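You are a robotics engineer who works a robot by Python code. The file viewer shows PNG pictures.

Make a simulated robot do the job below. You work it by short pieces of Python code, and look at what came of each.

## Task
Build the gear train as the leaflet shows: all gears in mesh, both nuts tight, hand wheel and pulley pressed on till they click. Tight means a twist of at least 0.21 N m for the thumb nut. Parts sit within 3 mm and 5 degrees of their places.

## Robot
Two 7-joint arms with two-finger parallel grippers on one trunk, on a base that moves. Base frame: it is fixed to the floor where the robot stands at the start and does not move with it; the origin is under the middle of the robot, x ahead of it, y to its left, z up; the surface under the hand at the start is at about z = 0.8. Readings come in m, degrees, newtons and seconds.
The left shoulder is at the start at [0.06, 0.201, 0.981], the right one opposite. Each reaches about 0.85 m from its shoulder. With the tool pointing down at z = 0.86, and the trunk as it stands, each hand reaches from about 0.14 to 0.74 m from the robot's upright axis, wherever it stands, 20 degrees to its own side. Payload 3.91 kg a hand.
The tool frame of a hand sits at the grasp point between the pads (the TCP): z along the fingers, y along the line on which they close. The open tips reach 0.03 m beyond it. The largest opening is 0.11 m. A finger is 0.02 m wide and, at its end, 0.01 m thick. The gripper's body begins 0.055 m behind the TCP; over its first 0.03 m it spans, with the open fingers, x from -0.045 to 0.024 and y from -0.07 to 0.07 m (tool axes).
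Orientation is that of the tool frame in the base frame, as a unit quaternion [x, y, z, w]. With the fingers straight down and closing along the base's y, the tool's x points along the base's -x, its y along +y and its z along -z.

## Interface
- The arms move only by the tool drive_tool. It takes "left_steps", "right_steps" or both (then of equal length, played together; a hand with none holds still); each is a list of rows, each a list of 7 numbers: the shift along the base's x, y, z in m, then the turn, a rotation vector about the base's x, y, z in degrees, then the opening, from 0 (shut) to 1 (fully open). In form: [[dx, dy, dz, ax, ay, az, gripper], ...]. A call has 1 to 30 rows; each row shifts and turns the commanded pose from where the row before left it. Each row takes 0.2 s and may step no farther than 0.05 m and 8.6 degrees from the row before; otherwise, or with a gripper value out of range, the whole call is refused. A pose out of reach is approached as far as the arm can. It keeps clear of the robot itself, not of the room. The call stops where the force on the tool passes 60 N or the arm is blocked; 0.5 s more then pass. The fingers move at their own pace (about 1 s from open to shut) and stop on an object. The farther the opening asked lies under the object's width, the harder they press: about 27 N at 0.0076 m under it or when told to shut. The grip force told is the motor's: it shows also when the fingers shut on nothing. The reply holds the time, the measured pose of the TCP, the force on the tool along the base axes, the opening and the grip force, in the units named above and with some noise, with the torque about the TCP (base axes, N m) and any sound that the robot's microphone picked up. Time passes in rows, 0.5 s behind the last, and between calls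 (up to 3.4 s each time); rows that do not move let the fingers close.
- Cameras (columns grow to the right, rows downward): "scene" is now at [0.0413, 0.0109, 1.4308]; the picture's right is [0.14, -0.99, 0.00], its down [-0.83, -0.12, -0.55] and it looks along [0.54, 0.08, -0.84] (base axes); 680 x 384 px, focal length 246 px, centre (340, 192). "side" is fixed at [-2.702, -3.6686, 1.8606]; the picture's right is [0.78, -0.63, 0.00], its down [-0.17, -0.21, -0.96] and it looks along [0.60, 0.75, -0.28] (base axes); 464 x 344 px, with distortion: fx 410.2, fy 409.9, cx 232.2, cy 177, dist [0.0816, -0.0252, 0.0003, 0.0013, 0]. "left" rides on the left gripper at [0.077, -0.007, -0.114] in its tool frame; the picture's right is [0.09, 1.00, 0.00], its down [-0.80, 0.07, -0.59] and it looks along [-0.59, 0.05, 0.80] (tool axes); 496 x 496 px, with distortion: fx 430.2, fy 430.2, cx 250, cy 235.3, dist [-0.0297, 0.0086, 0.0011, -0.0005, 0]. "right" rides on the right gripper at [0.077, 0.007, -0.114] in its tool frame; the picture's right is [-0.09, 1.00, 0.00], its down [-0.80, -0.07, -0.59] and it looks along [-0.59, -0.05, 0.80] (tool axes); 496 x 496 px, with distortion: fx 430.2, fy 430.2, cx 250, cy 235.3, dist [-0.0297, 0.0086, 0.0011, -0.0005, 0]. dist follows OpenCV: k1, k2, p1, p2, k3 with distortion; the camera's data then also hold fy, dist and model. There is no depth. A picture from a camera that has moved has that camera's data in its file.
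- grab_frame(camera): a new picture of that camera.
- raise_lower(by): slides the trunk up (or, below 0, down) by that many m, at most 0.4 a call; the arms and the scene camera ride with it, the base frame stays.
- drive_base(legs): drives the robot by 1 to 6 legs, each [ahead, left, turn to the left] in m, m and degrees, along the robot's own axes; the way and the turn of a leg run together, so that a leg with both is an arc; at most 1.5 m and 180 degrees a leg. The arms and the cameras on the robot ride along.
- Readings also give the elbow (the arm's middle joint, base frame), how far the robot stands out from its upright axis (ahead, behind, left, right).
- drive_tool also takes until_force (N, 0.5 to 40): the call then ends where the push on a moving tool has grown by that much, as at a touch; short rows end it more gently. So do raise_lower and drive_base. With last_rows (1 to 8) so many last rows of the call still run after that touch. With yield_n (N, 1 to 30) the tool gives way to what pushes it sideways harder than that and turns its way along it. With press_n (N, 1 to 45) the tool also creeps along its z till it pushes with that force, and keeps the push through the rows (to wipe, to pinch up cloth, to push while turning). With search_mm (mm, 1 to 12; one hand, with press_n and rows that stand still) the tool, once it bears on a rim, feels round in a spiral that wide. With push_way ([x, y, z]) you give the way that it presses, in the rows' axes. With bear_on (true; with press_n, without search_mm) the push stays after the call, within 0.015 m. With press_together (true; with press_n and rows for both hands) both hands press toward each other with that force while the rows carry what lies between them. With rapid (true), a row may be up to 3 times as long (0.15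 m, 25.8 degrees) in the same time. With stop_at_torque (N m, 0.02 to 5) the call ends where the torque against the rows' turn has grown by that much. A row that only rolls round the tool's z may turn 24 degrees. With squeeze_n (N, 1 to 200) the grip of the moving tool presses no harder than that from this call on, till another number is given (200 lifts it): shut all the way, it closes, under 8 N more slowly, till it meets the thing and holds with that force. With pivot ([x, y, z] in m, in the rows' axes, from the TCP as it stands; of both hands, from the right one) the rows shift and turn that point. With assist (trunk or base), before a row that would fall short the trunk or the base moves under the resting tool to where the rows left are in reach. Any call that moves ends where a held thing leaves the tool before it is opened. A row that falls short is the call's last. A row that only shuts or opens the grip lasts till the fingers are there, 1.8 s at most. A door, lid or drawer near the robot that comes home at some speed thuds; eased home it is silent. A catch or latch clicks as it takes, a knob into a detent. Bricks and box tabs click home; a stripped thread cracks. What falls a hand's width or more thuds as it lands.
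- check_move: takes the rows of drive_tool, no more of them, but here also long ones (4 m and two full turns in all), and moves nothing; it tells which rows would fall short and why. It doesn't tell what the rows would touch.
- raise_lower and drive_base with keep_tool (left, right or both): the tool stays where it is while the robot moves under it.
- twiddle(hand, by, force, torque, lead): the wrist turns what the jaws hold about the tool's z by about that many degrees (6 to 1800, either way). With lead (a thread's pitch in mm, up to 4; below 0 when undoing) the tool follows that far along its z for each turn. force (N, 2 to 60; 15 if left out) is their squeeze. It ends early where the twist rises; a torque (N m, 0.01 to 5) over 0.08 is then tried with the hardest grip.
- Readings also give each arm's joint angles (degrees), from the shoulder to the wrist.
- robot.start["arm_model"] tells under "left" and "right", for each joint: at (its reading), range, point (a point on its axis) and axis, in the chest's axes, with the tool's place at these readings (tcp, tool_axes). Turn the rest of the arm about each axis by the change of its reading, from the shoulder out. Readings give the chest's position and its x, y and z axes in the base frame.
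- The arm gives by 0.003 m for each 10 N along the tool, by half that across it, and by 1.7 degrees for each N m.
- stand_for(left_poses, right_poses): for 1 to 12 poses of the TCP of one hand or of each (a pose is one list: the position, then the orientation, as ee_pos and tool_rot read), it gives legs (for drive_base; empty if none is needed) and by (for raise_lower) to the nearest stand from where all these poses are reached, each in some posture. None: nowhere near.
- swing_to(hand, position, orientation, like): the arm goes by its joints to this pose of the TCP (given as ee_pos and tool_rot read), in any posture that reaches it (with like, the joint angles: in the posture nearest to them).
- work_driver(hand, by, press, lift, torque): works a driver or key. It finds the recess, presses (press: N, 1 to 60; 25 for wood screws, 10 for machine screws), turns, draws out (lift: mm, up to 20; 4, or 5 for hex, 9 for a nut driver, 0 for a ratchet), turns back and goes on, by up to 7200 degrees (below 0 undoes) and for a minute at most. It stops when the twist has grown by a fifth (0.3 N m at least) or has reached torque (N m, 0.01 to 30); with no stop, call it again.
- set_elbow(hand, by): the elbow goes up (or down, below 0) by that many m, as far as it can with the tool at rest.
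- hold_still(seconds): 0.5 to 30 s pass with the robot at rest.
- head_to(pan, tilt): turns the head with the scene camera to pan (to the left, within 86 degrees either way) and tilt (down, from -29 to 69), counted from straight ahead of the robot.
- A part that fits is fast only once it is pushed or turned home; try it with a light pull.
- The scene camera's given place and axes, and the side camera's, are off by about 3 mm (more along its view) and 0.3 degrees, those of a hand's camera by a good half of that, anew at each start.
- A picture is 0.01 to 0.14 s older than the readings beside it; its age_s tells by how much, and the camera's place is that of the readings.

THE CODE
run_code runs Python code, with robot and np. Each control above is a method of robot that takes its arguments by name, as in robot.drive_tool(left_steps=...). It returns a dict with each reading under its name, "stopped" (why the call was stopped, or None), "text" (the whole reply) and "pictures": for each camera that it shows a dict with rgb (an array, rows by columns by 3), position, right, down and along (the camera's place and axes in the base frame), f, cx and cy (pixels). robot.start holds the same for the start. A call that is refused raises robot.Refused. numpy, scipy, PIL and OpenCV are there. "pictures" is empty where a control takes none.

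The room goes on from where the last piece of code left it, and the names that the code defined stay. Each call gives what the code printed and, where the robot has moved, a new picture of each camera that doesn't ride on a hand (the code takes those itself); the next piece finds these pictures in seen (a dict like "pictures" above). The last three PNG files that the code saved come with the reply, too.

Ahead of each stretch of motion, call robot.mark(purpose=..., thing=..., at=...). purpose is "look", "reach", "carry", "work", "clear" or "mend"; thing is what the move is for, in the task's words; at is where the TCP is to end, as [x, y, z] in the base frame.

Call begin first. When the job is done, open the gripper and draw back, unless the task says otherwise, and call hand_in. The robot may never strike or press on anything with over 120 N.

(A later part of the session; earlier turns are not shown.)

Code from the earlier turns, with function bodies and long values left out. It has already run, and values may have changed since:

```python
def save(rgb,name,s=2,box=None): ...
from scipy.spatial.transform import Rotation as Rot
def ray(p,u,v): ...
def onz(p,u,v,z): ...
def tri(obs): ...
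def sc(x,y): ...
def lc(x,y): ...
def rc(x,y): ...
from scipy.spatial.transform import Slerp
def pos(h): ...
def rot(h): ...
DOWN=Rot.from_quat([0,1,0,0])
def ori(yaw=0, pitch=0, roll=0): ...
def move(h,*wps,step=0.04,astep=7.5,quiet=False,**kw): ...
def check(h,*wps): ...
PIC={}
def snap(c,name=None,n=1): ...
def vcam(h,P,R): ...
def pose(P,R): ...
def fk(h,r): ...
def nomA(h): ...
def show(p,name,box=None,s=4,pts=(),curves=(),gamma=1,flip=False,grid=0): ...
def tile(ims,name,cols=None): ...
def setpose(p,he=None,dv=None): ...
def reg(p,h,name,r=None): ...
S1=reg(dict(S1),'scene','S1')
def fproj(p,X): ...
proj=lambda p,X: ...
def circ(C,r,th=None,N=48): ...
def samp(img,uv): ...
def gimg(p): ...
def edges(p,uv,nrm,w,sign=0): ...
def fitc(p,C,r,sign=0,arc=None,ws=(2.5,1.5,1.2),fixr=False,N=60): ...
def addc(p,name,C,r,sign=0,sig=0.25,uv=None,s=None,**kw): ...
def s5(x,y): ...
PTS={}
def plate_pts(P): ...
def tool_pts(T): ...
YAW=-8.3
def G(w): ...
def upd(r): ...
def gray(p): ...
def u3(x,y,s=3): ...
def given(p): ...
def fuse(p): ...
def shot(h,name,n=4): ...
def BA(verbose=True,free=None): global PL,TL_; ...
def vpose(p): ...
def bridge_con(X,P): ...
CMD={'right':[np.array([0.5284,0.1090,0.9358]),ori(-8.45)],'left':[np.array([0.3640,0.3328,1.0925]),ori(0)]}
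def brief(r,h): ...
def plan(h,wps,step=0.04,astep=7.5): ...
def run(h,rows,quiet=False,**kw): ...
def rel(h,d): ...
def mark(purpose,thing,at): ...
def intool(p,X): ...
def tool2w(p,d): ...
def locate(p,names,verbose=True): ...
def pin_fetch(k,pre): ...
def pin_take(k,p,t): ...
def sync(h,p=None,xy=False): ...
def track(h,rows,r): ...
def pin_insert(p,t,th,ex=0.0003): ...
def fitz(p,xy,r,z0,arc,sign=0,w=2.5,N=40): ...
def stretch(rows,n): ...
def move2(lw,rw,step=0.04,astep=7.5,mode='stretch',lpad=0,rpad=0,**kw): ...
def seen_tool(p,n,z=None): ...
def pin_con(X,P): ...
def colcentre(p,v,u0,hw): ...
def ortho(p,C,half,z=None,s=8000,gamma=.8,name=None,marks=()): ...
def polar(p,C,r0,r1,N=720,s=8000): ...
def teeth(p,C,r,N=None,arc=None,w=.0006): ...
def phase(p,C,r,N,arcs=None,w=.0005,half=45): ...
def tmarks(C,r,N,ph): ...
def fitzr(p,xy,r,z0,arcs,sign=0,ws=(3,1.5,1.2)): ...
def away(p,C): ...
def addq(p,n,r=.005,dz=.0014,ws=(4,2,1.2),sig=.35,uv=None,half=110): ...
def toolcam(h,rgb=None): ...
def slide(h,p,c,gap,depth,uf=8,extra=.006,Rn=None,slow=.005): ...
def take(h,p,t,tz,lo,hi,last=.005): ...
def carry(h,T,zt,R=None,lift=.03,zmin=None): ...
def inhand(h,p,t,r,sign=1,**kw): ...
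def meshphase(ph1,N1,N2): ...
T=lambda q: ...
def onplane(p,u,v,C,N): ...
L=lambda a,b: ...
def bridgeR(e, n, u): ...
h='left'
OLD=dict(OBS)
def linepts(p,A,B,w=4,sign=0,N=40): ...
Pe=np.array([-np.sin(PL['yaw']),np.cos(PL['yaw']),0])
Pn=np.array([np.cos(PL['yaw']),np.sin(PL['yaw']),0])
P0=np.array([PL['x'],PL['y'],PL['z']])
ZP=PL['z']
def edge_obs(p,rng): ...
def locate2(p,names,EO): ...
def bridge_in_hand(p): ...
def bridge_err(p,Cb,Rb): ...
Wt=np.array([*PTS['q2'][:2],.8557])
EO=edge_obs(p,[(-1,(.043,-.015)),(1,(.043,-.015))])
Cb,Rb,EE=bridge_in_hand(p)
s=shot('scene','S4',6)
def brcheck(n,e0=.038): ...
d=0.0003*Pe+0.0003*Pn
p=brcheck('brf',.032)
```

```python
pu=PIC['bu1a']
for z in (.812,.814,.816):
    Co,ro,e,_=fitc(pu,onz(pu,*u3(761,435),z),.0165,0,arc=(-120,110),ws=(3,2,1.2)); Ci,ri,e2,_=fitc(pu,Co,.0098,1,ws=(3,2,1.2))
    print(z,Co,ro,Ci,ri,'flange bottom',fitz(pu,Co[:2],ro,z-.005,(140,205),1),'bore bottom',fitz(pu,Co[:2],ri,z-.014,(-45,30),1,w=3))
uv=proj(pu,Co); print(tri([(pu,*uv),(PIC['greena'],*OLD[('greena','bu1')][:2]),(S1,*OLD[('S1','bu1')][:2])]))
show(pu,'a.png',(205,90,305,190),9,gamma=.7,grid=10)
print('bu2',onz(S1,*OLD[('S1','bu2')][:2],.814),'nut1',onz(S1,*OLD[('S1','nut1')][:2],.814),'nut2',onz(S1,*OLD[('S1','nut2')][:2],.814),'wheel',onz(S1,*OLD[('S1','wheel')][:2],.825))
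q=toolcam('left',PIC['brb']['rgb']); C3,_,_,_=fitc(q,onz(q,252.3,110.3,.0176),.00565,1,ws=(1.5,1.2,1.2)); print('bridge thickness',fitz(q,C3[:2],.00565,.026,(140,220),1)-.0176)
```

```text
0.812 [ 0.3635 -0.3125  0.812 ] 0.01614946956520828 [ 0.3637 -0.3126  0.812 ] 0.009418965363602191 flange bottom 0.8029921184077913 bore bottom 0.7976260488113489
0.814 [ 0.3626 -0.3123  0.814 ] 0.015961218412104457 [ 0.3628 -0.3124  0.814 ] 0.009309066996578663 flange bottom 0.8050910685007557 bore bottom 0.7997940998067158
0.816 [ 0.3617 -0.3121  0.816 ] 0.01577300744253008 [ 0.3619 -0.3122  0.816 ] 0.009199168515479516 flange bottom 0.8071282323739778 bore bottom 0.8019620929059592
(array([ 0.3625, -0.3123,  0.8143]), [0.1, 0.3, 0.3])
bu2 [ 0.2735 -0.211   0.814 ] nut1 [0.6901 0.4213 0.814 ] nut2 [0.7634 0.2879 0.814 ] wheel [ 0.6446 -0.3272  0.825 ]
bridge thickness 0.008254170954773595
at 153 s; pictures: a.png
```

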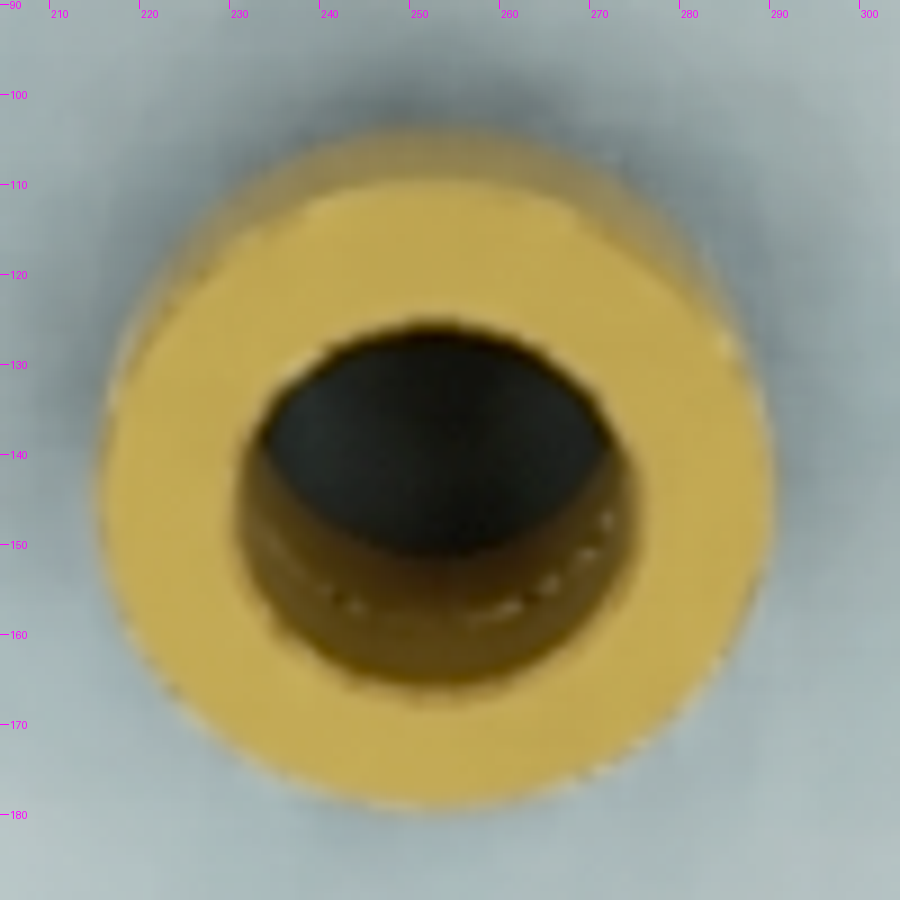

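```python
CMD['left'][0]+=[0.0005,0.0015,0]
mark('clear','bridge',rel('left',[0,0,0.05]))
move('left',(None,None,G(.06)),quiet=True)
pe=shot('left','brg')
Co,ro,e,_=fitc(pu,onz(pu,*u3(761,435),.814),.016,0,arc=(-120,110),ws=(3,2,1.2))
d=tool2w(pu,intool(pu,Co)-[0,0,0.0232]); c=CMD['left'][0]; Rm=Slerp([0,1],Rot.concatenate([CMD['left'][1],ori(0)]))
mark('reach','bush',rel('right',d))
r=move2([([c[0],c[1],0.925],None,None,.02),([c[0]+.015,c[1]+.025,0.955],Rm(.05),None),([0.62,0.37,0.97],Rm(1),G(.06))],
        [(rel('right',[d[0],d[1],-.012]),None,None),(rel('right',d+[0,0,.005]),None,None,.012),(rel('right',d),None,None)],mode='pad')
h='right'; r=move(h,(None,None,0)); assert .028<r[h+'_finger_gap']<.034
pn=shot('left','nuta'); show(pn,'c.png',s=3,grid=20)
PTS['ytop']=np.array([*PTS['q1'][:2],ZP+.0704]); PTS['rtop']=np.array([*PTS['q4'][:2],0.8422+.0472]); Q=PTS['ytop']; zh=0.8896+0.008+0.014+0.0232
mark('carry','bush',[Q[0],Q[1],0.897])
move(h,*carry(h,[Q[0],Q[1],zh],0.953))
p=shot(h,'bu1c'); show(p,'b.png',s=3,grid=20,gamma=.8,pts=fproj(p,np.array([PTS[k] for k in ('q2','q3','ytop','stL','sFL','sNL','k1','k2','k3')])))
```

```text
t=158.3 left p=[0.6203 0.3701 0.97  ] -cmd=[ 0.3  0.1 -0. ] ypr=[ 0.   0.  -0.5] F=[0.2, -0.6, 0.2] M=[0.02, -0.03, -0.03] gap=0.0593 gf=0.0 stop=None
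t=158.3 right p=[ 0.3625 -0.3106  0.8375] -cmd=[ 0.1  0.7 -0.6] ypr=[-8.3  0.1 -0.6] F=[-1.0, 0.4, -0.3] M=[0.0, 0.01, -0.01] gap=0.055 gf=0.0 stop=None
t=159.5 right p=[ 0.3636 -0.3084  0.8376] -cmd=[ 1.2  2.9 -0.5] ypr=[-8.3  0.2 -0.6] F=[0.04, 0.08, -0.14] M=[0.01, 0.02, -0.02] gap=0.0311 gf=26.9 stop=None
t=164.3 right p=[0.3944 0.1363 0.9342] -cmd=[-1.2 -0.9 -0.6] ypr=[-8.3  0.2 -0.7] F=[-0.5, 0.8, -0.8] M=[0.01, 0.04, 0.0] gap=0.0311 gf=26.6 stop=None
at 164 s; pictures: scene, side, c.png, b.png
```

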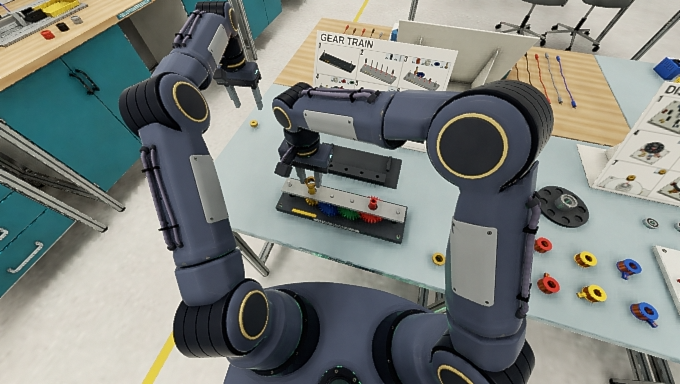

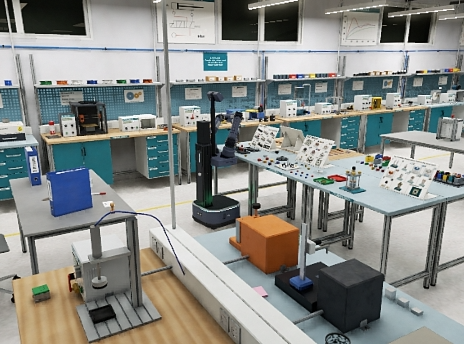

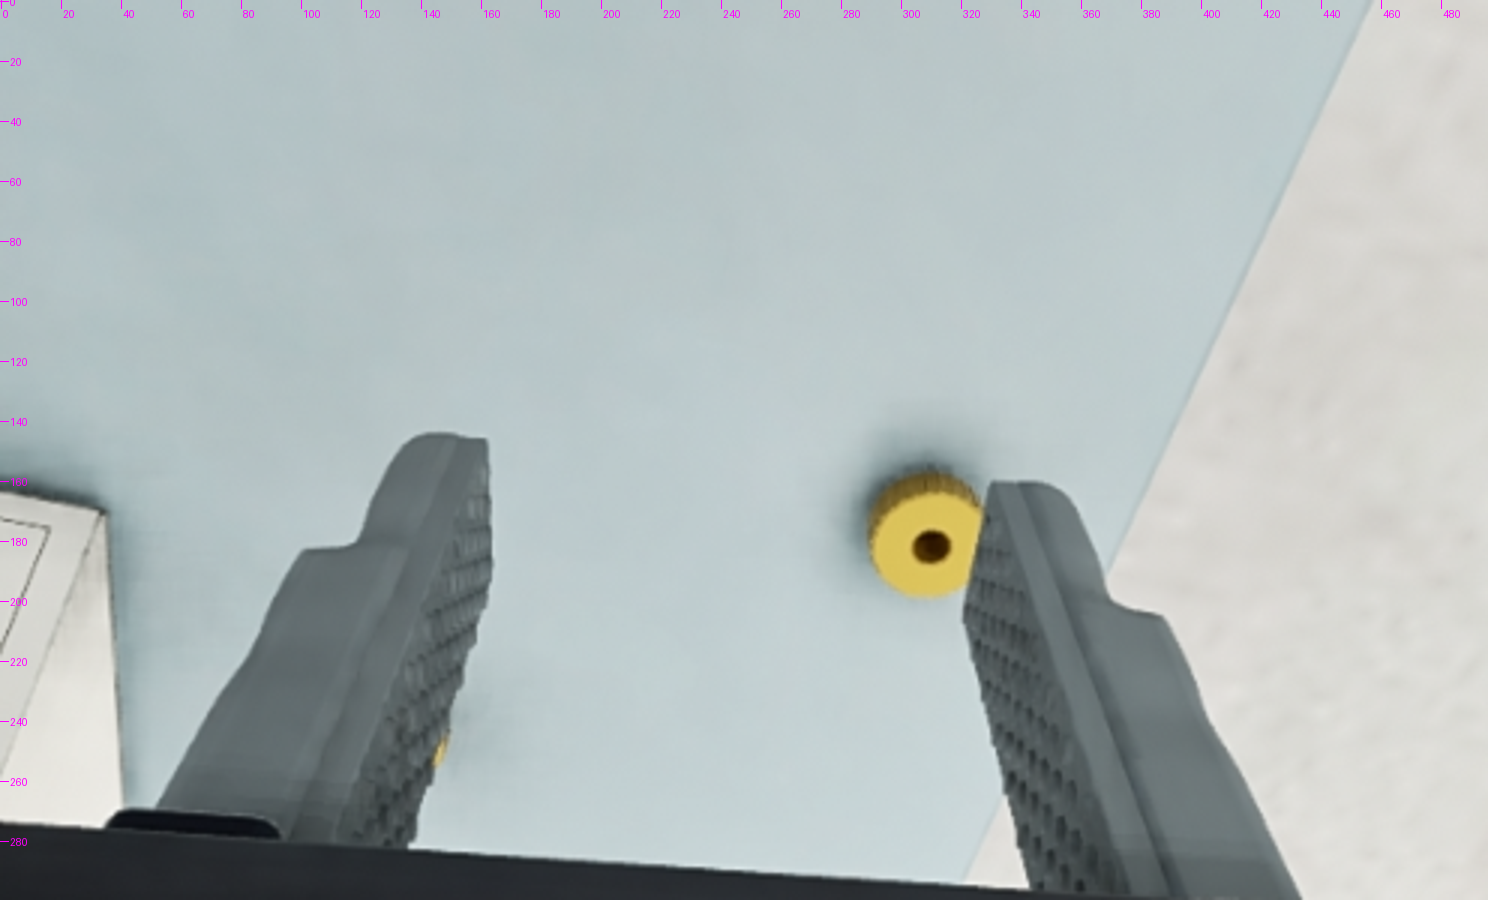

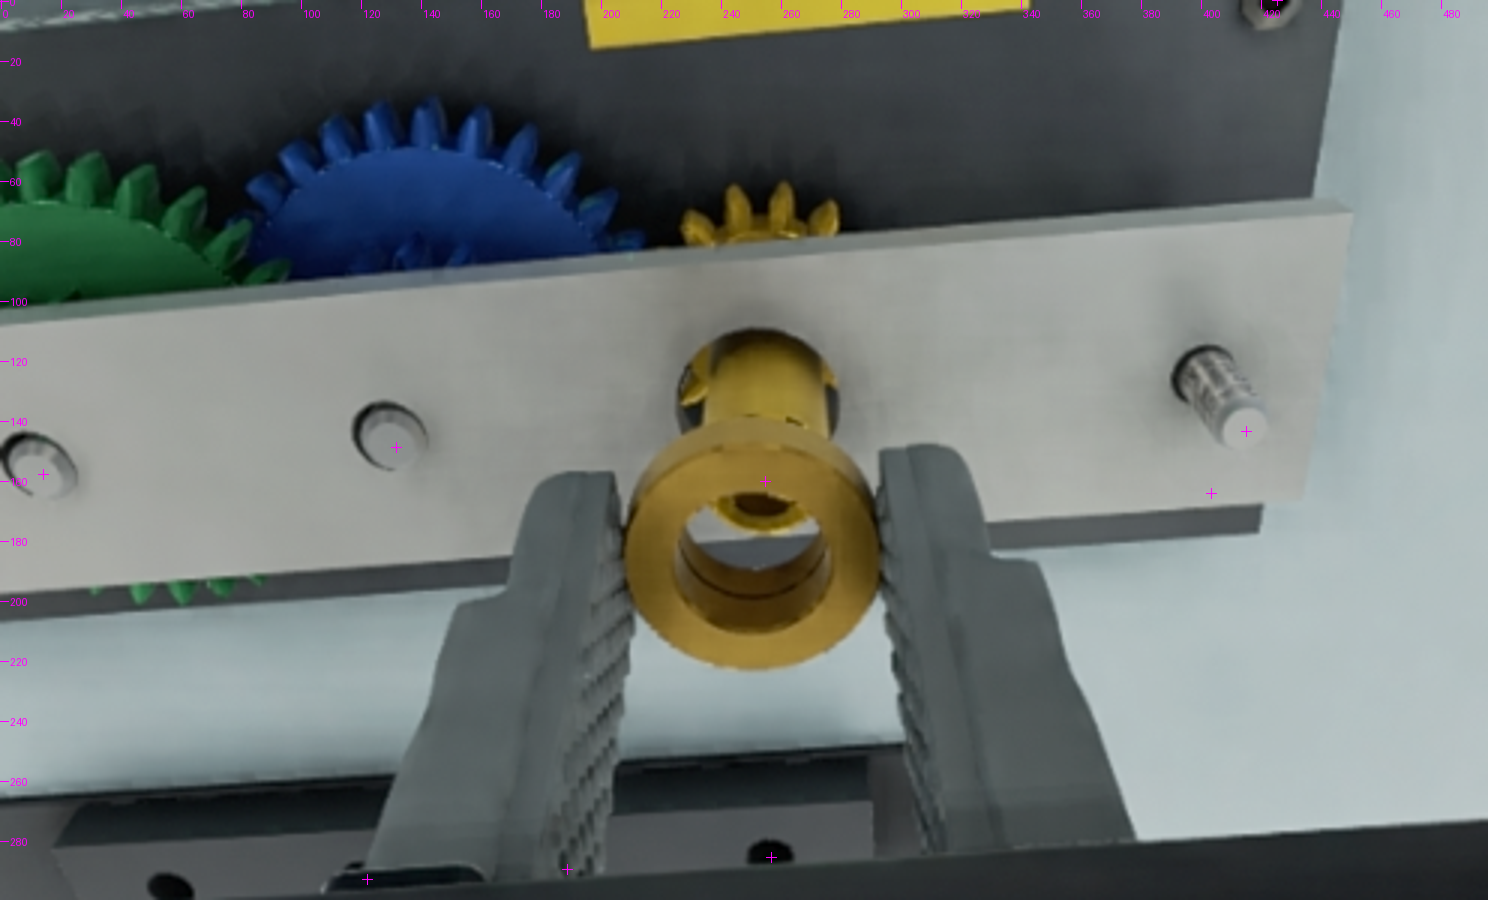

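```python
ZB=0.8657
PTS['bbig']=np.array([*PTS['h2'][:2],ZP+.0112]); a=away(p,PTS['bbig'])
ims=[addc(p,'stL',PTS['stL'],.003,-1,ws=(2,1.2,1),uv=u3(1245,429),sig=.4),addc(p,'bbig',PTS['bbig'],.0342,0,arc=(110,225),N=200,ws=(4,2,1.2),fixr=True,sig=.3),addc(p,'k1',PTS['k1'],.0055,1,ws=(3,2,1.2),arc=(70,280),sig=.5)]
EO=edge_obs(p,[(1,(0.02,0.05)),(1,(0.13,0.165))]); locate2(p,['stL','bbig','k1'],EO)
Hh,rh,e,E1=fitc(p,onz(p,*u3(758,404),ZB),.0115,1,arc=(80,265),ws=(3,2,1.2)); Hs,rs,e,E2=fitc(p,onz(p,*u3(1205,378),ZB),.0046,1,arc=(170,320),ws=(2,1.2,1.2)); Hp,rp,e,E3=fitc(p,onz(p,*u3(391,436),ZB),.0056,1,arc=(140,330),ws=(2,1.2,1.2),fixr=True)
Ys,ry,e,E4=fitc(p,PTS['ytop']-[0,0,.0015],.009,0,arc=(-45,30),ws=(3,2,1.2),fixr=True)
pe_=lambda X:((np.array([(X-P0)@Pn,(X-P0)@Pe]))*1e3).round(2)
print('hole',pe_(Hh),rh,'stud hole',pe_(Hs),rs,'pin hole',pe_(Hp),'shaft top',pe_(Ys),'nominal',pe_(PTS['h1']))
C,im=inhand(h,p,[0,0,.0232],.016,0,ws=(4,2,1.2),arc=[(-50,50),(120,240)]); C_,im=inhand(h,p,C,.0093,1,ws=(3,2,1.2))
print('hole in tool',intool(p,Hh),'shaft in tool',intool(p,Ys),(vpose(p)[1]*DOWN.inv()).as_euler('ZYX',degrees=True))
uv=proj(p,[*PTS['h1'][:2],.872]); print(uv,colcentre(p,round(uv[1]),uv[0],21))
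show(p,'a.png',(100,90,440,230),4.4,curves=[E1,E2,E3,E4]+[E for _,E in EO]); tile(ims+[im],'b.png')
```

```text
bu1c stL C=[0.4045 0.2019 0.885 ] d=5.79 rms=0.07
bu1c bbig C=[0.3868 0.0806 0.8304] d=68.40 rms=0.31
bu1c k1 C=[0.5269 0.1079 0.8197] d=10.72 rms=0.11
loc bu1c dv [ 0.8  0.4 -0.9] [ 0.16 -0.01 -0.23] res [[0.0, -0.1], [-0.0, 0.3], [0.2, 0.6]] true-cmd [-0.2 -0.7 -1.3] cost 189.6
hole [ 0.01 83.79] 0.012207477026158351 stud hole [  0.3  149.96] 0.0046758689432886726 pin hole [-0.17 27.44] shaft top [-0.4  85.06] nominal [ 0.   84.39]
in hand [-0.0011 -0.0001  0.0232] 32.0 0.14
in hand [-0.0016 -0.0001  0.0232] 19.91 0.21
hole in tool [-0.0003  0.0007  0.0678] shaft in tool [0.0002 0.0018 0.0453] [-8.5446  0.1507 -0.4891]
[253.1857 141.1856] (np.float64(254.53568563672562), np.float64(42.09999999999758))
at 164 s; pictures: a.png, b.png
```

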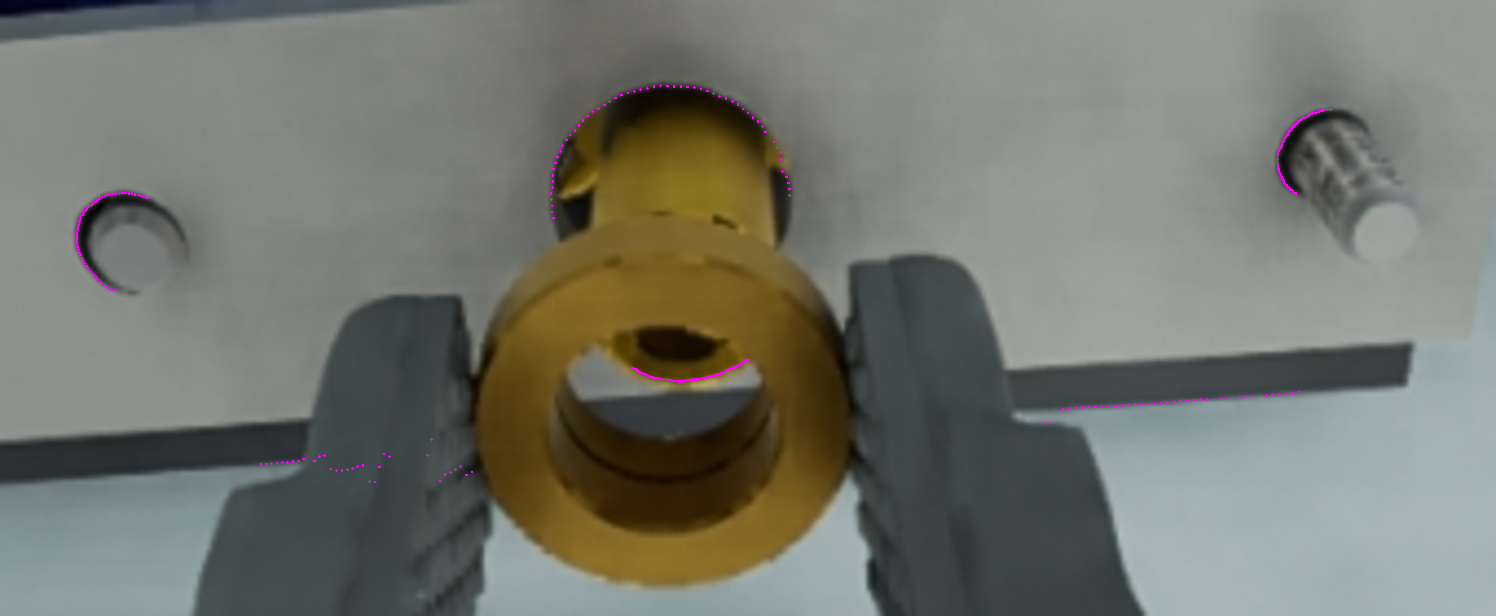

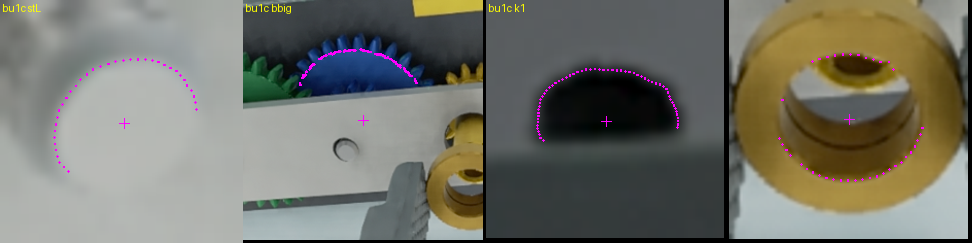

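```python
EO=edge_obs(p,[(1,(-0.05,0.018)),(1,(0.135,0.165))]); locate2(p,['stL','bbig','k1'],EO)
Hh,rh,e,E1=fitc(p,onz(p,*u3(758,404),ZB),.012,1,arc=(80,265),ws=(3,2,1.2)); Ys,ry,e,E4=fitc(p,PTS['ytop']-[0,0,.0015],.009,0,arc=(-45,30),ws=(3,2,1.2),fixr=True)
print('hole',pe_(Hh),'shaft',pe_(Ys)); th,ts=intool(p,Hh),intool(p,Ys); print(th,ts,C,(vpose(p)[1]*DOWN.inv()).as_euler('ZYX',degrees=True))
def level(h,p,yaw=None):
    """commanded orientation that makes the tool truly upright"""
    R=vpose(p)[1]; y=(R*DOWN.inv()).as_euler('ZYX',degrees=True)[0] if yaw is None else yaw
    CMD[h][1]=R; return ori(y)
Rn=level(h,p); P,R=vpose(p)
tgt1=0.75*Ys+0.25*Hh; tgt2=0.25*Ys+0.75*Hh; off=Rn.apply(C+[0,0,.012])
d1=(tgt1-(P+off))*[1,1,0]; d2=(tgt2-(P+off))*[1,1,0]; gap=(P+R.apply(C))[2]-0.014-0.8896; tot=(P+R.apply(C))[2]-0.008-ZB; print(d1,d2,gap,tot)
assert np.linalg.norm(d1)<.004
z0=CMD[h][0][2]
r=move(h,(rel(h,d1+[0,0,-gap+.003]),Rn,None,.003),(rel(h,d1+[0,0,-gap-.005]),None,None,.0028),(rel(h,d2+[0,0,-tot+.009]),None,None,.004),(rel(h,d2+[0,0,-tot-.006]),None,None,.0022),until_force=8); print('travel',z0-CMD[h][0][2],tot)
p=shot(h,'bu1d'); show(p,'a.png',s=3,grid=20,gamma=.8)
```

```text
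loc bu1c dv [ 0.9  0.5 -0.5] [ 0.04 -0.07 -0.06] res [[-0.2, 0.0], [0.2, -0.5], [-0.2, -0.1]] true-cmd [-0.2 -0.5 -1. ] cost 3.7
hole [ 0.24 83.76] shaft [-0.16 85.06]
[-0.0004  0.0007  0.0681] [0.     0.0018 0.0456] [-0.0011 -0.0001  0.0232] [-8.3829  0.0734 -0.6042]
[-0.0009  0.0012 -0.    ] [-0.0008  0.0005 -0.    ] 0.006978224206157679 0.036878224206157606
t=167.4 right p=[0.3964 0.1359 0.9037] -cmd=[ 1.6 -1.8 -0. ] ypr=[-8.4 -0.1  0.1] F=[0.4, 0.4, -1.2] M=[0.0, -0.01, 0.01] gap=0.0311 gf=26.7 stop=stopped in row 13 (right hand): the force on the tool changed by as much as was asked; the commanded pose now lies on the row's line, as far along as the tool got
   > stopped in row 13 (right hand): the force on the tool changed by as much as was asked; the commanded pose now lies on the row's line, as far along as the tool got
travel 0.031092509920443323 0.036878224206157606
at 167 s; pictures: scene, side, a.png
```

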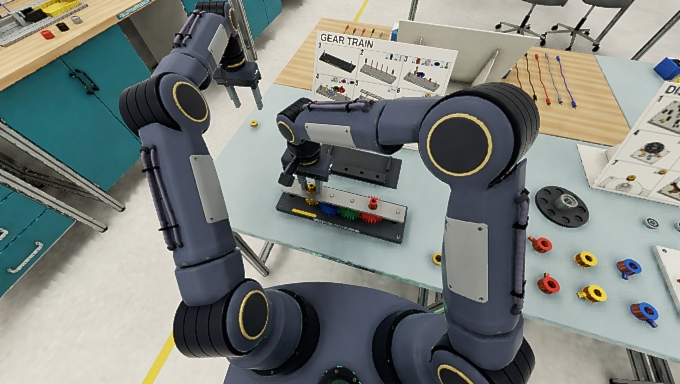

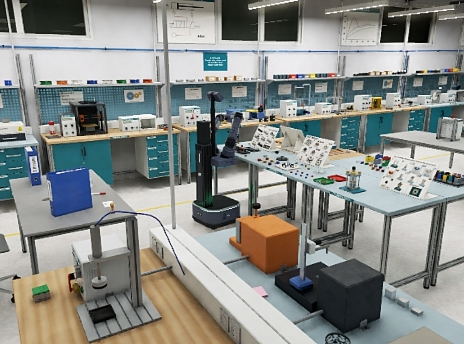

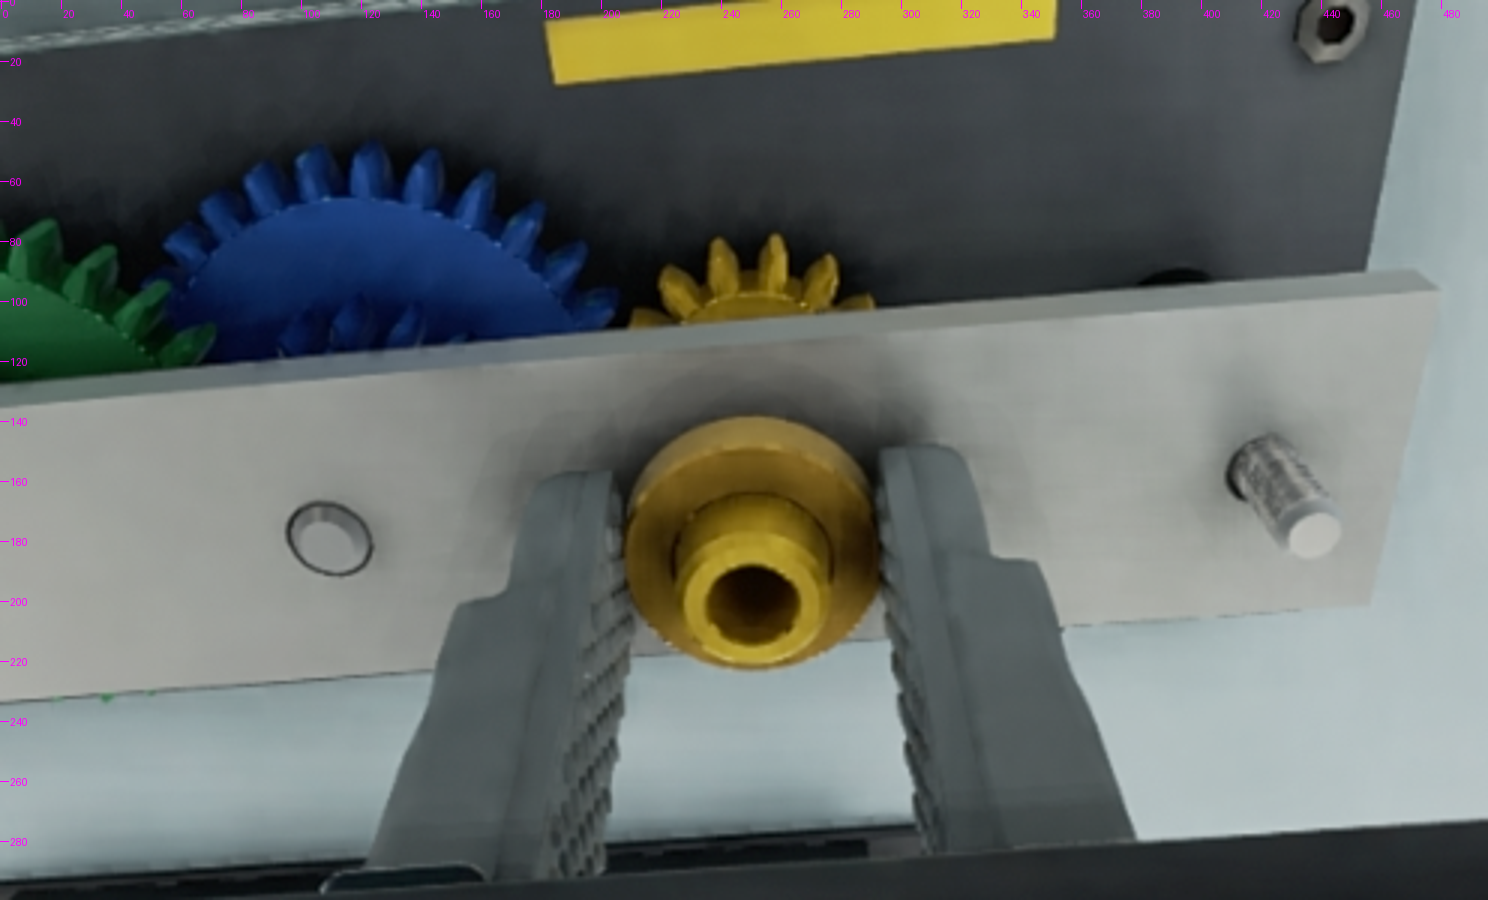

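```python
def bridge_state(p,uvs):
    out={}
    for nm,uv,r,arc in uvs:
        X,rr,e,E=fitc(p,onz(p,*uv,ZB),r,1,arc=arc,ws=(2,1.2,1.2),fixr=True); out[nm]=E; print(nm,pe_(X),round(e,2))
    return out
ims=[addc(p,'stL',PTS['stL'],.003,-1,ws=(2,1.2,1),uv=u3(1314,536),sig=.4),addc(p,'bbig',PTS['bbig'],.0342,0,arc=(110,225),N=200,ws=(5,2,1.2),fixr=True,sig=.3),addc(p,'sNL',PTS['sNL'],.0023,1,ws=(3,2,1.2),uv=u3(1335,22),sig=.4)]
locate(p,['stL','bbig','sNL'])
Es=bridge_state(p,[('pin2 hole',u3(329,538),.0057,None),('stud hole',u3(1262,470),.0047,(170,320))])
E=linepts(p,P0-.0222*Pn+.02*Pe+[0,0,ZB-ZP],P0-.0222*Pn+.16*Pe+[0,0,ZB-ZP],2); X=np.array([onz(p,*u,ZB) for u in E]); print('near edge',np.polyval(np.polyfit((X-P0)@Pe,(X-P0)@Pn,1),[0.028,.084,.15])+.0222)
C,im=inhand(h,p,[-.001,0,.0232],.016,0,ws=(3,2,1.2),arc=[(-50,50),(120,240)]); P,R=vpose(p); print('bush',pe_(P+R.apply(C)),(P+R.apply(C))[2])
Yt,ry,e,_=fitc(p,PTS['ytop'],.0054,1,ws=(3,2,1.2)); print('shaft',pe_(Yt),ry)
show(p,'a.png',(80,100,460,240),4,curves=list(Es.values())+[E])
```

```text
bu1d stL C=[0.4057 0.2023 0.885 ] d=5.96 rms=0.09
bu1d bbig C=[0.3877 0.0812 0.8304] d=68.40 rms=0.27
bu1d sNL C=[0.3657 0.2264 0.8218] d=4.73 rms=0.12
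loc bu1d dv [-0.3  0.1 -0.4] [0.   0.01 0.  ] res [[0.1, 0.1], [0.1, -0.1], [-0.2, -0.1]] true-cmd [ 0.8 -0.5 -0.9]
pin2 hole [ 0.79 27.69] 0.2
stud hole [  0.9  150.39] 0.1
near edge [0.0008 0.0009 0.0011]
in hand [-0.0015 -0.0001  0.0232] 31.17 0.15
bush [ 1.61 84.26] 0.8795647992261443
shaft [ 1.17 84.27] 0.005464432021449334
at 167 s; pictures: a.png
```

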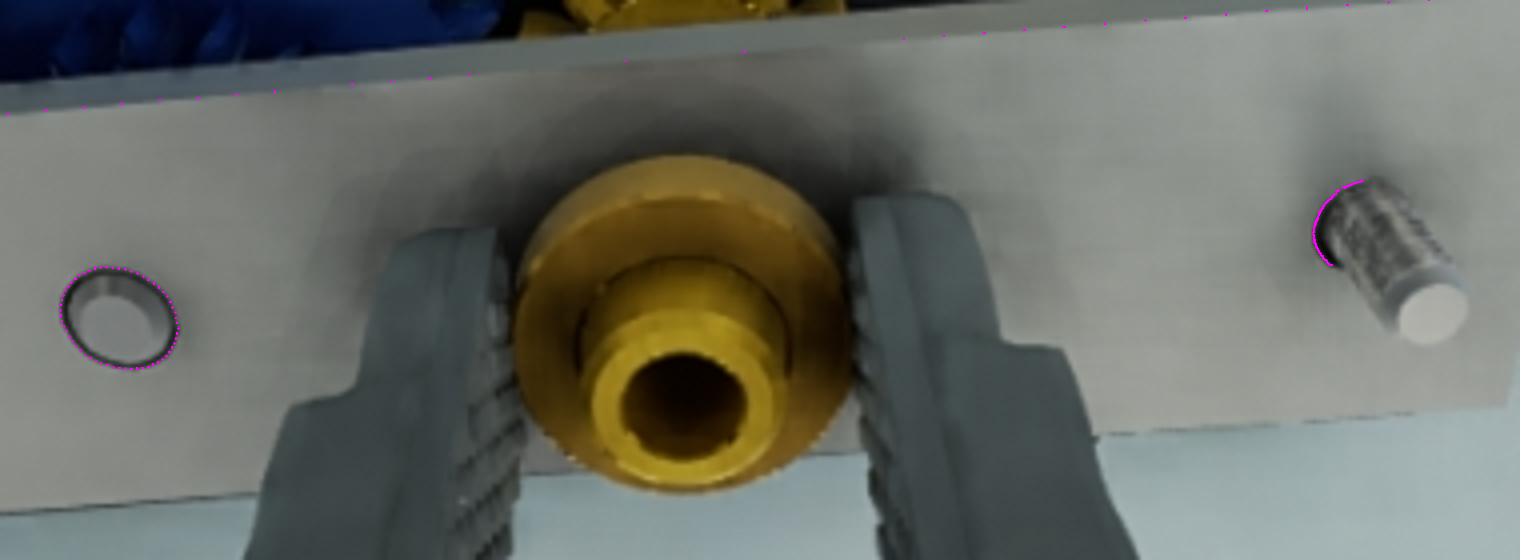

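```python
mark('work','bush',[*PTS['h1'][:2],0.897])
z0=CMD[h][0][2]; d=-0.0012*Pn
r=move(h,(rel(h,d+[0,0,-.0006]),None,None,.0007),(rel(h,d+[0,0,-.012]),None,None,.002),until_force=14); print('travel',z0-CMD[h][0][2])
p=shot(h,'bu1e'); show(p,'a.png',(80,80,470,260),4,gamma=.8)
```

```text
t=169.8 right p=[0.3936 0.1382 0.8978] -cmd=[-0.   0.4  0. ] ypr=[-8.4 -0.1  0.1] F=[-0.5, 0.5, -0.9] M=[-0.03, -0.01, -0.03] gap=0.0311 gf=27.1 stop=stopped in row 8 (right hand): the force on the tool changed by as much as was asked; the commanded pose now lies on the row's line, as far along as the tool got
   > stopped in row 8 (right hand): the force on the tool changed by as much as was asked; the commanded pose now lies on the row's line, as far along as the tool got
travel 0.005919999999999925
at 170 s; pictures: scene, side, a.png
```

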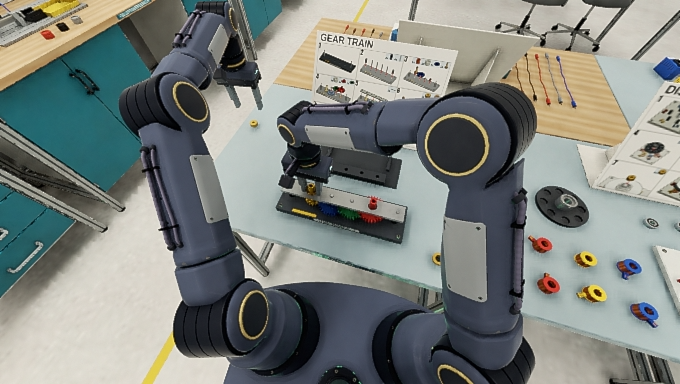

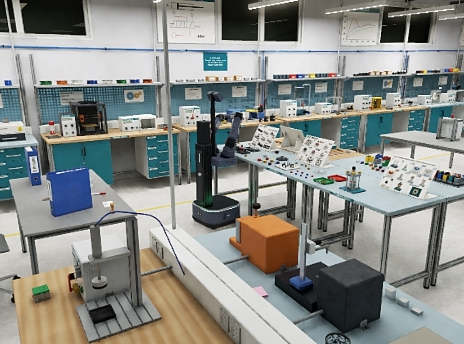

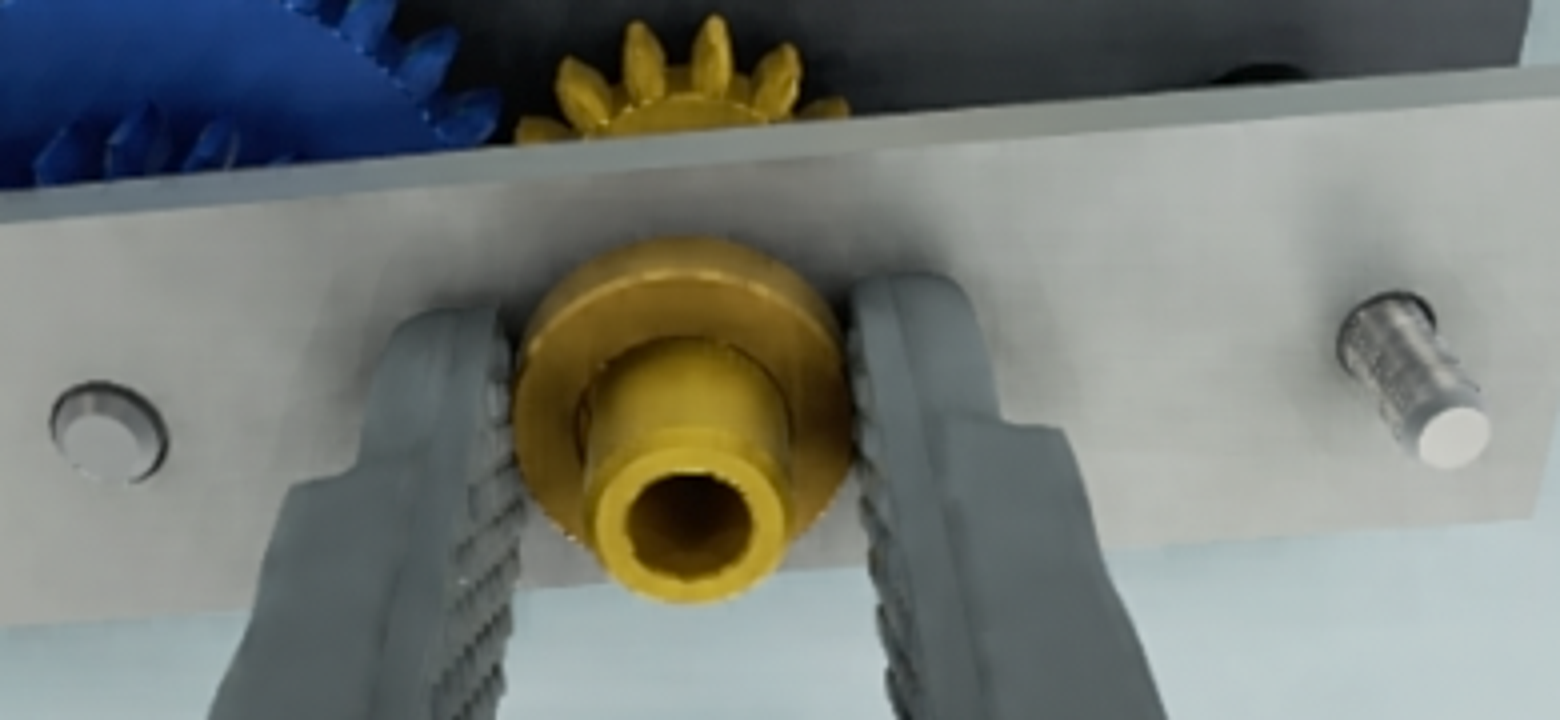

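```python
mark('clear','bush',rel(h,[0,0,0.04]))
move(h,(None,None,G(.052)),quiet=True)
pf=shot(h,'bu1f')
X=PTS['bu2']=np.array([0.2735,-0.211,.814]); c=CMD[h][0]
mark('reach','second bush',[X[0],X[1],0.8375])
move(h,([c[0],c[1],0.928],None,None,.02),([c[0]-.01,c[1]-.025,0.942],None,None),([X[0]+.015,X[1]+.06,0.935],ori(YAW),None),([X[0],X[1],0.885],None,None),([X[0],X[1],0.87],None,None,.008))
pu=shot(h,'bu2a'); Co,ro,e,E=fitc(pu,X,.016,0,arc=(-120,110),ws=(6,3,1.5,1.2)); print(Co,ro,e,intool(pu,Co))
show(pu,'a.png',s=2,curves=[E]); tile([show(PIC[v],None,(190,110,320,240),5) for v in ('bu1e','bu1f')],'b.png')
```

```text
t=173.9 right p=[ 0.273  -0.2132  0.8657] -cmd=[-0.5 -2.2 -4.3] ypr=[-8.4 -0.1  0.1] F=[0.5, 0.7, 0.2] M=[-0.01, 0.0, 0.01] gap=0.0523 gf=0.1 stop=None
[ 0.2724 -0.2105  0.814 ] 0.015906335811514728 0.1321907372404973 [0.0012 0.0024 0.0522]
at 174 s; pictures: scene, side, a.png, b.png
```

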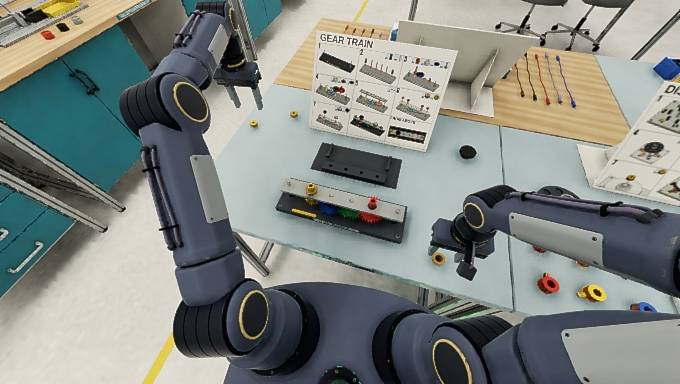

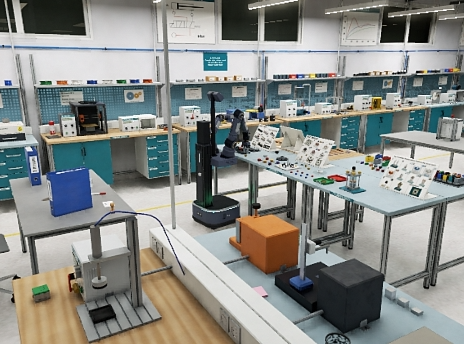

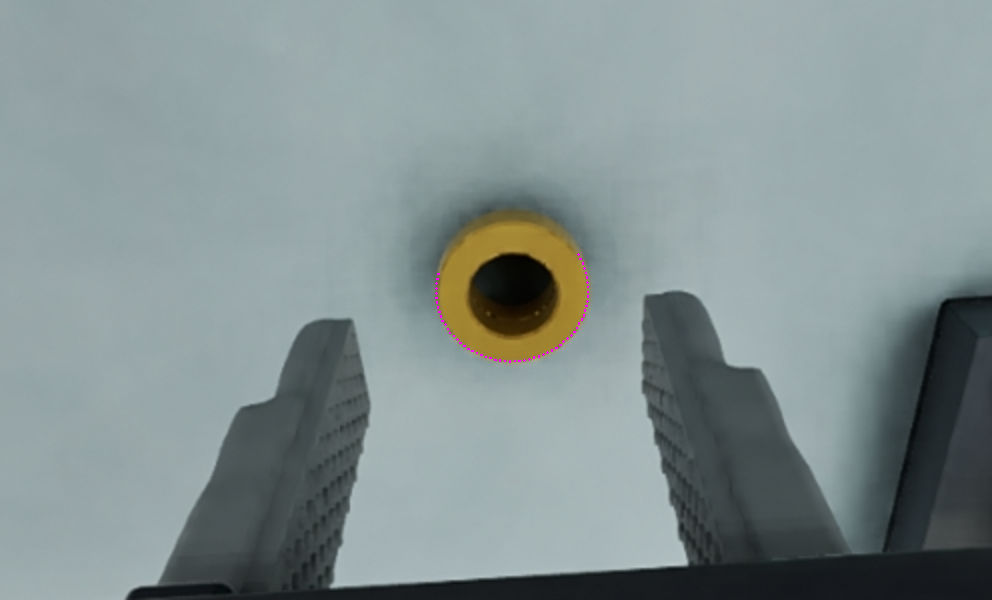

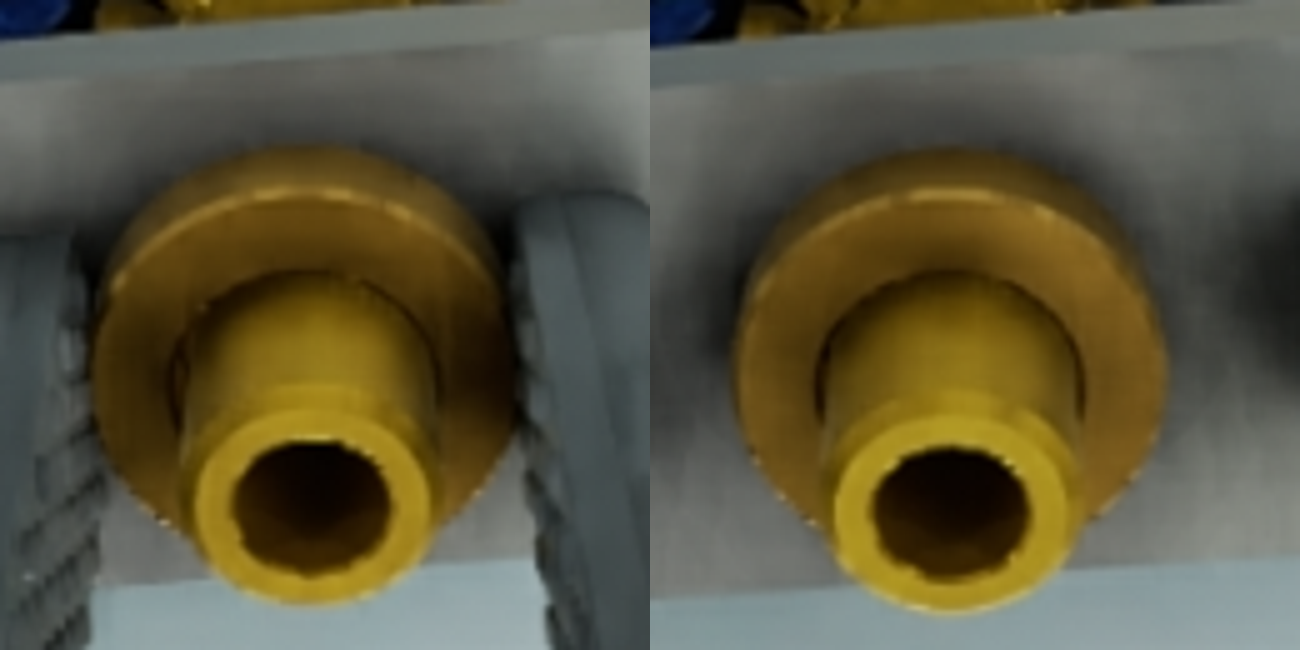

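```python
t=intool(pu,Co)+[0,0,.0005]; d=tool2w(pu,t-[0,0,.0232])
move(h,(rel(h,[d[0],d[1],-.012]),None,None),(rel(h,d+[0,0,.005]),None,None,.018),(rel(h,d),None,None))
pb=shot(h,'bu2b'); Cb_,rb_,e,E=fitc(pb,Co,.016,0,arc=(-120,110),ws=(5,2,1.2)); t=intool(pb,Cb_); print(t,rb_,vpose(pb)[0]-CMD[h][0])
assert abs(t[2]-.0232)<.002 and abs(rb_-.016)<.0003
r=move(h,(None,None,0)); assert .028<r[h+'_finger_gap']<.034
sync(h,pb,True)
Q=PTS['rtop']; zh=0.8896+0.008+0.014+0.0232
mark('carry','second bush',[Q[0],Q[1],0.897])
move(h,*carry(h,[Q[0],Q[1],zh],0.953))
p=shot(h,'bu2c'); show(p,'b.png',s=3,grid=20,gamma=.8,pts=fproj(p,np.array([PTS[k] for k in ('q2','q3','rtop','stR','sFR','sNR','k2','k3','k4')])))
```

```text
t=174.9 right p=[ 0.2732 -0.2099  0.8395] -cmd=[ 0.4 -1.5 -1. ] ypr=[-8.4 -0.1  0.1] F=[0.1, 0.5, -0.1] M=[-0.01, 0.04, 0.0] gap=0.0523 gf=0.0 stop=None
[-0.001 -0.     0.026] 0.016019905568279254 [ 0.0007 -0.0019 -0.0005]
Traceback (most recent call last):
  File "code80", line 5, in <module>
    assert abs(t[2]-.0232)<.002 and abs(rb_-.016)<.0003
           ^^^^^^^^^^^^^^^^^^^^^^^^^^^^^^^^^^^^^^^^^^^^
AssertionError
at 175 s; pictures: scene, side
```

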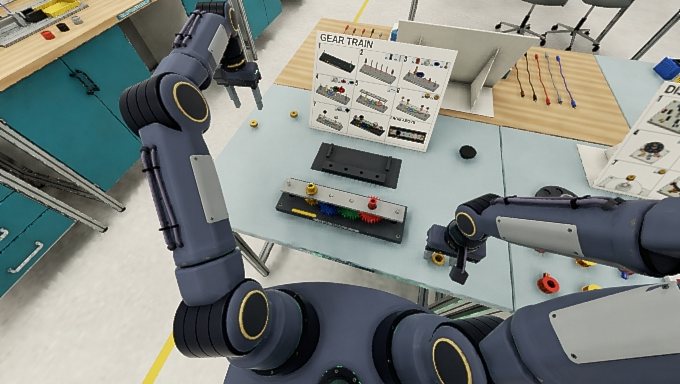

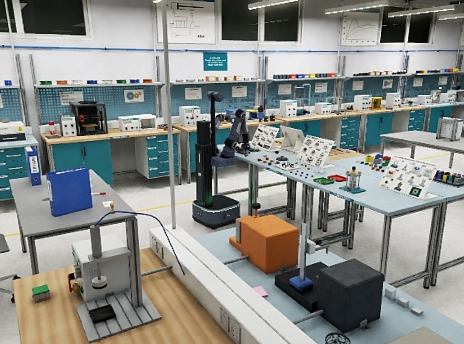

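```python
d=tool2w(pb,[-.0007,0,.0028])
r=move(h,(rel(h,d),None,None),(None,None,0)); assert .028<r[h+'_finger_gap']<.034
CMD[h][0]+=[0.0005,-0.0015,-0.0005]
Q=PTS['rtop']; zh=0.8896+0.008+0.014+0.0232
mark('carry','second bush',[Q[0],Q[1],0.897])
move(h,*carry(h,[Q[0],Q[1],zh],0.953))
p=shot(h,'bu2c'); show(p,'b.png',s=3,grid=20,gamma=.8,pts=fproj(p,np.array([PTS[k] for k in ('q2','q3','rtop','stR','sFR','sNR','k2','k3','k4')])))
```

```text
t=176.4 right p=[ 0.2735 -0.2093  0.8364] -cmd=[ 0.  -0.8 -1.3] ypr=[-8.3 -0.2  0. ] F=[0.4, -0.1, 1.9] M=[0.01, 0.06, 0.03] gap=0.0305 gf=27.3 stop=None
t=179.4 right p=[ 0.3711 -0.0277  0.9347] -cmd=[ 0.4  2.1 -0.1] ypr=[-8.3 -0.2  0.2] F=[-0.1, 1.1, -0.2] M=[0.0, 0.02, -0.01] gap=0.0305 gf=27.4 stop=None
at 179 s; pictures: scene, side, b.png
```

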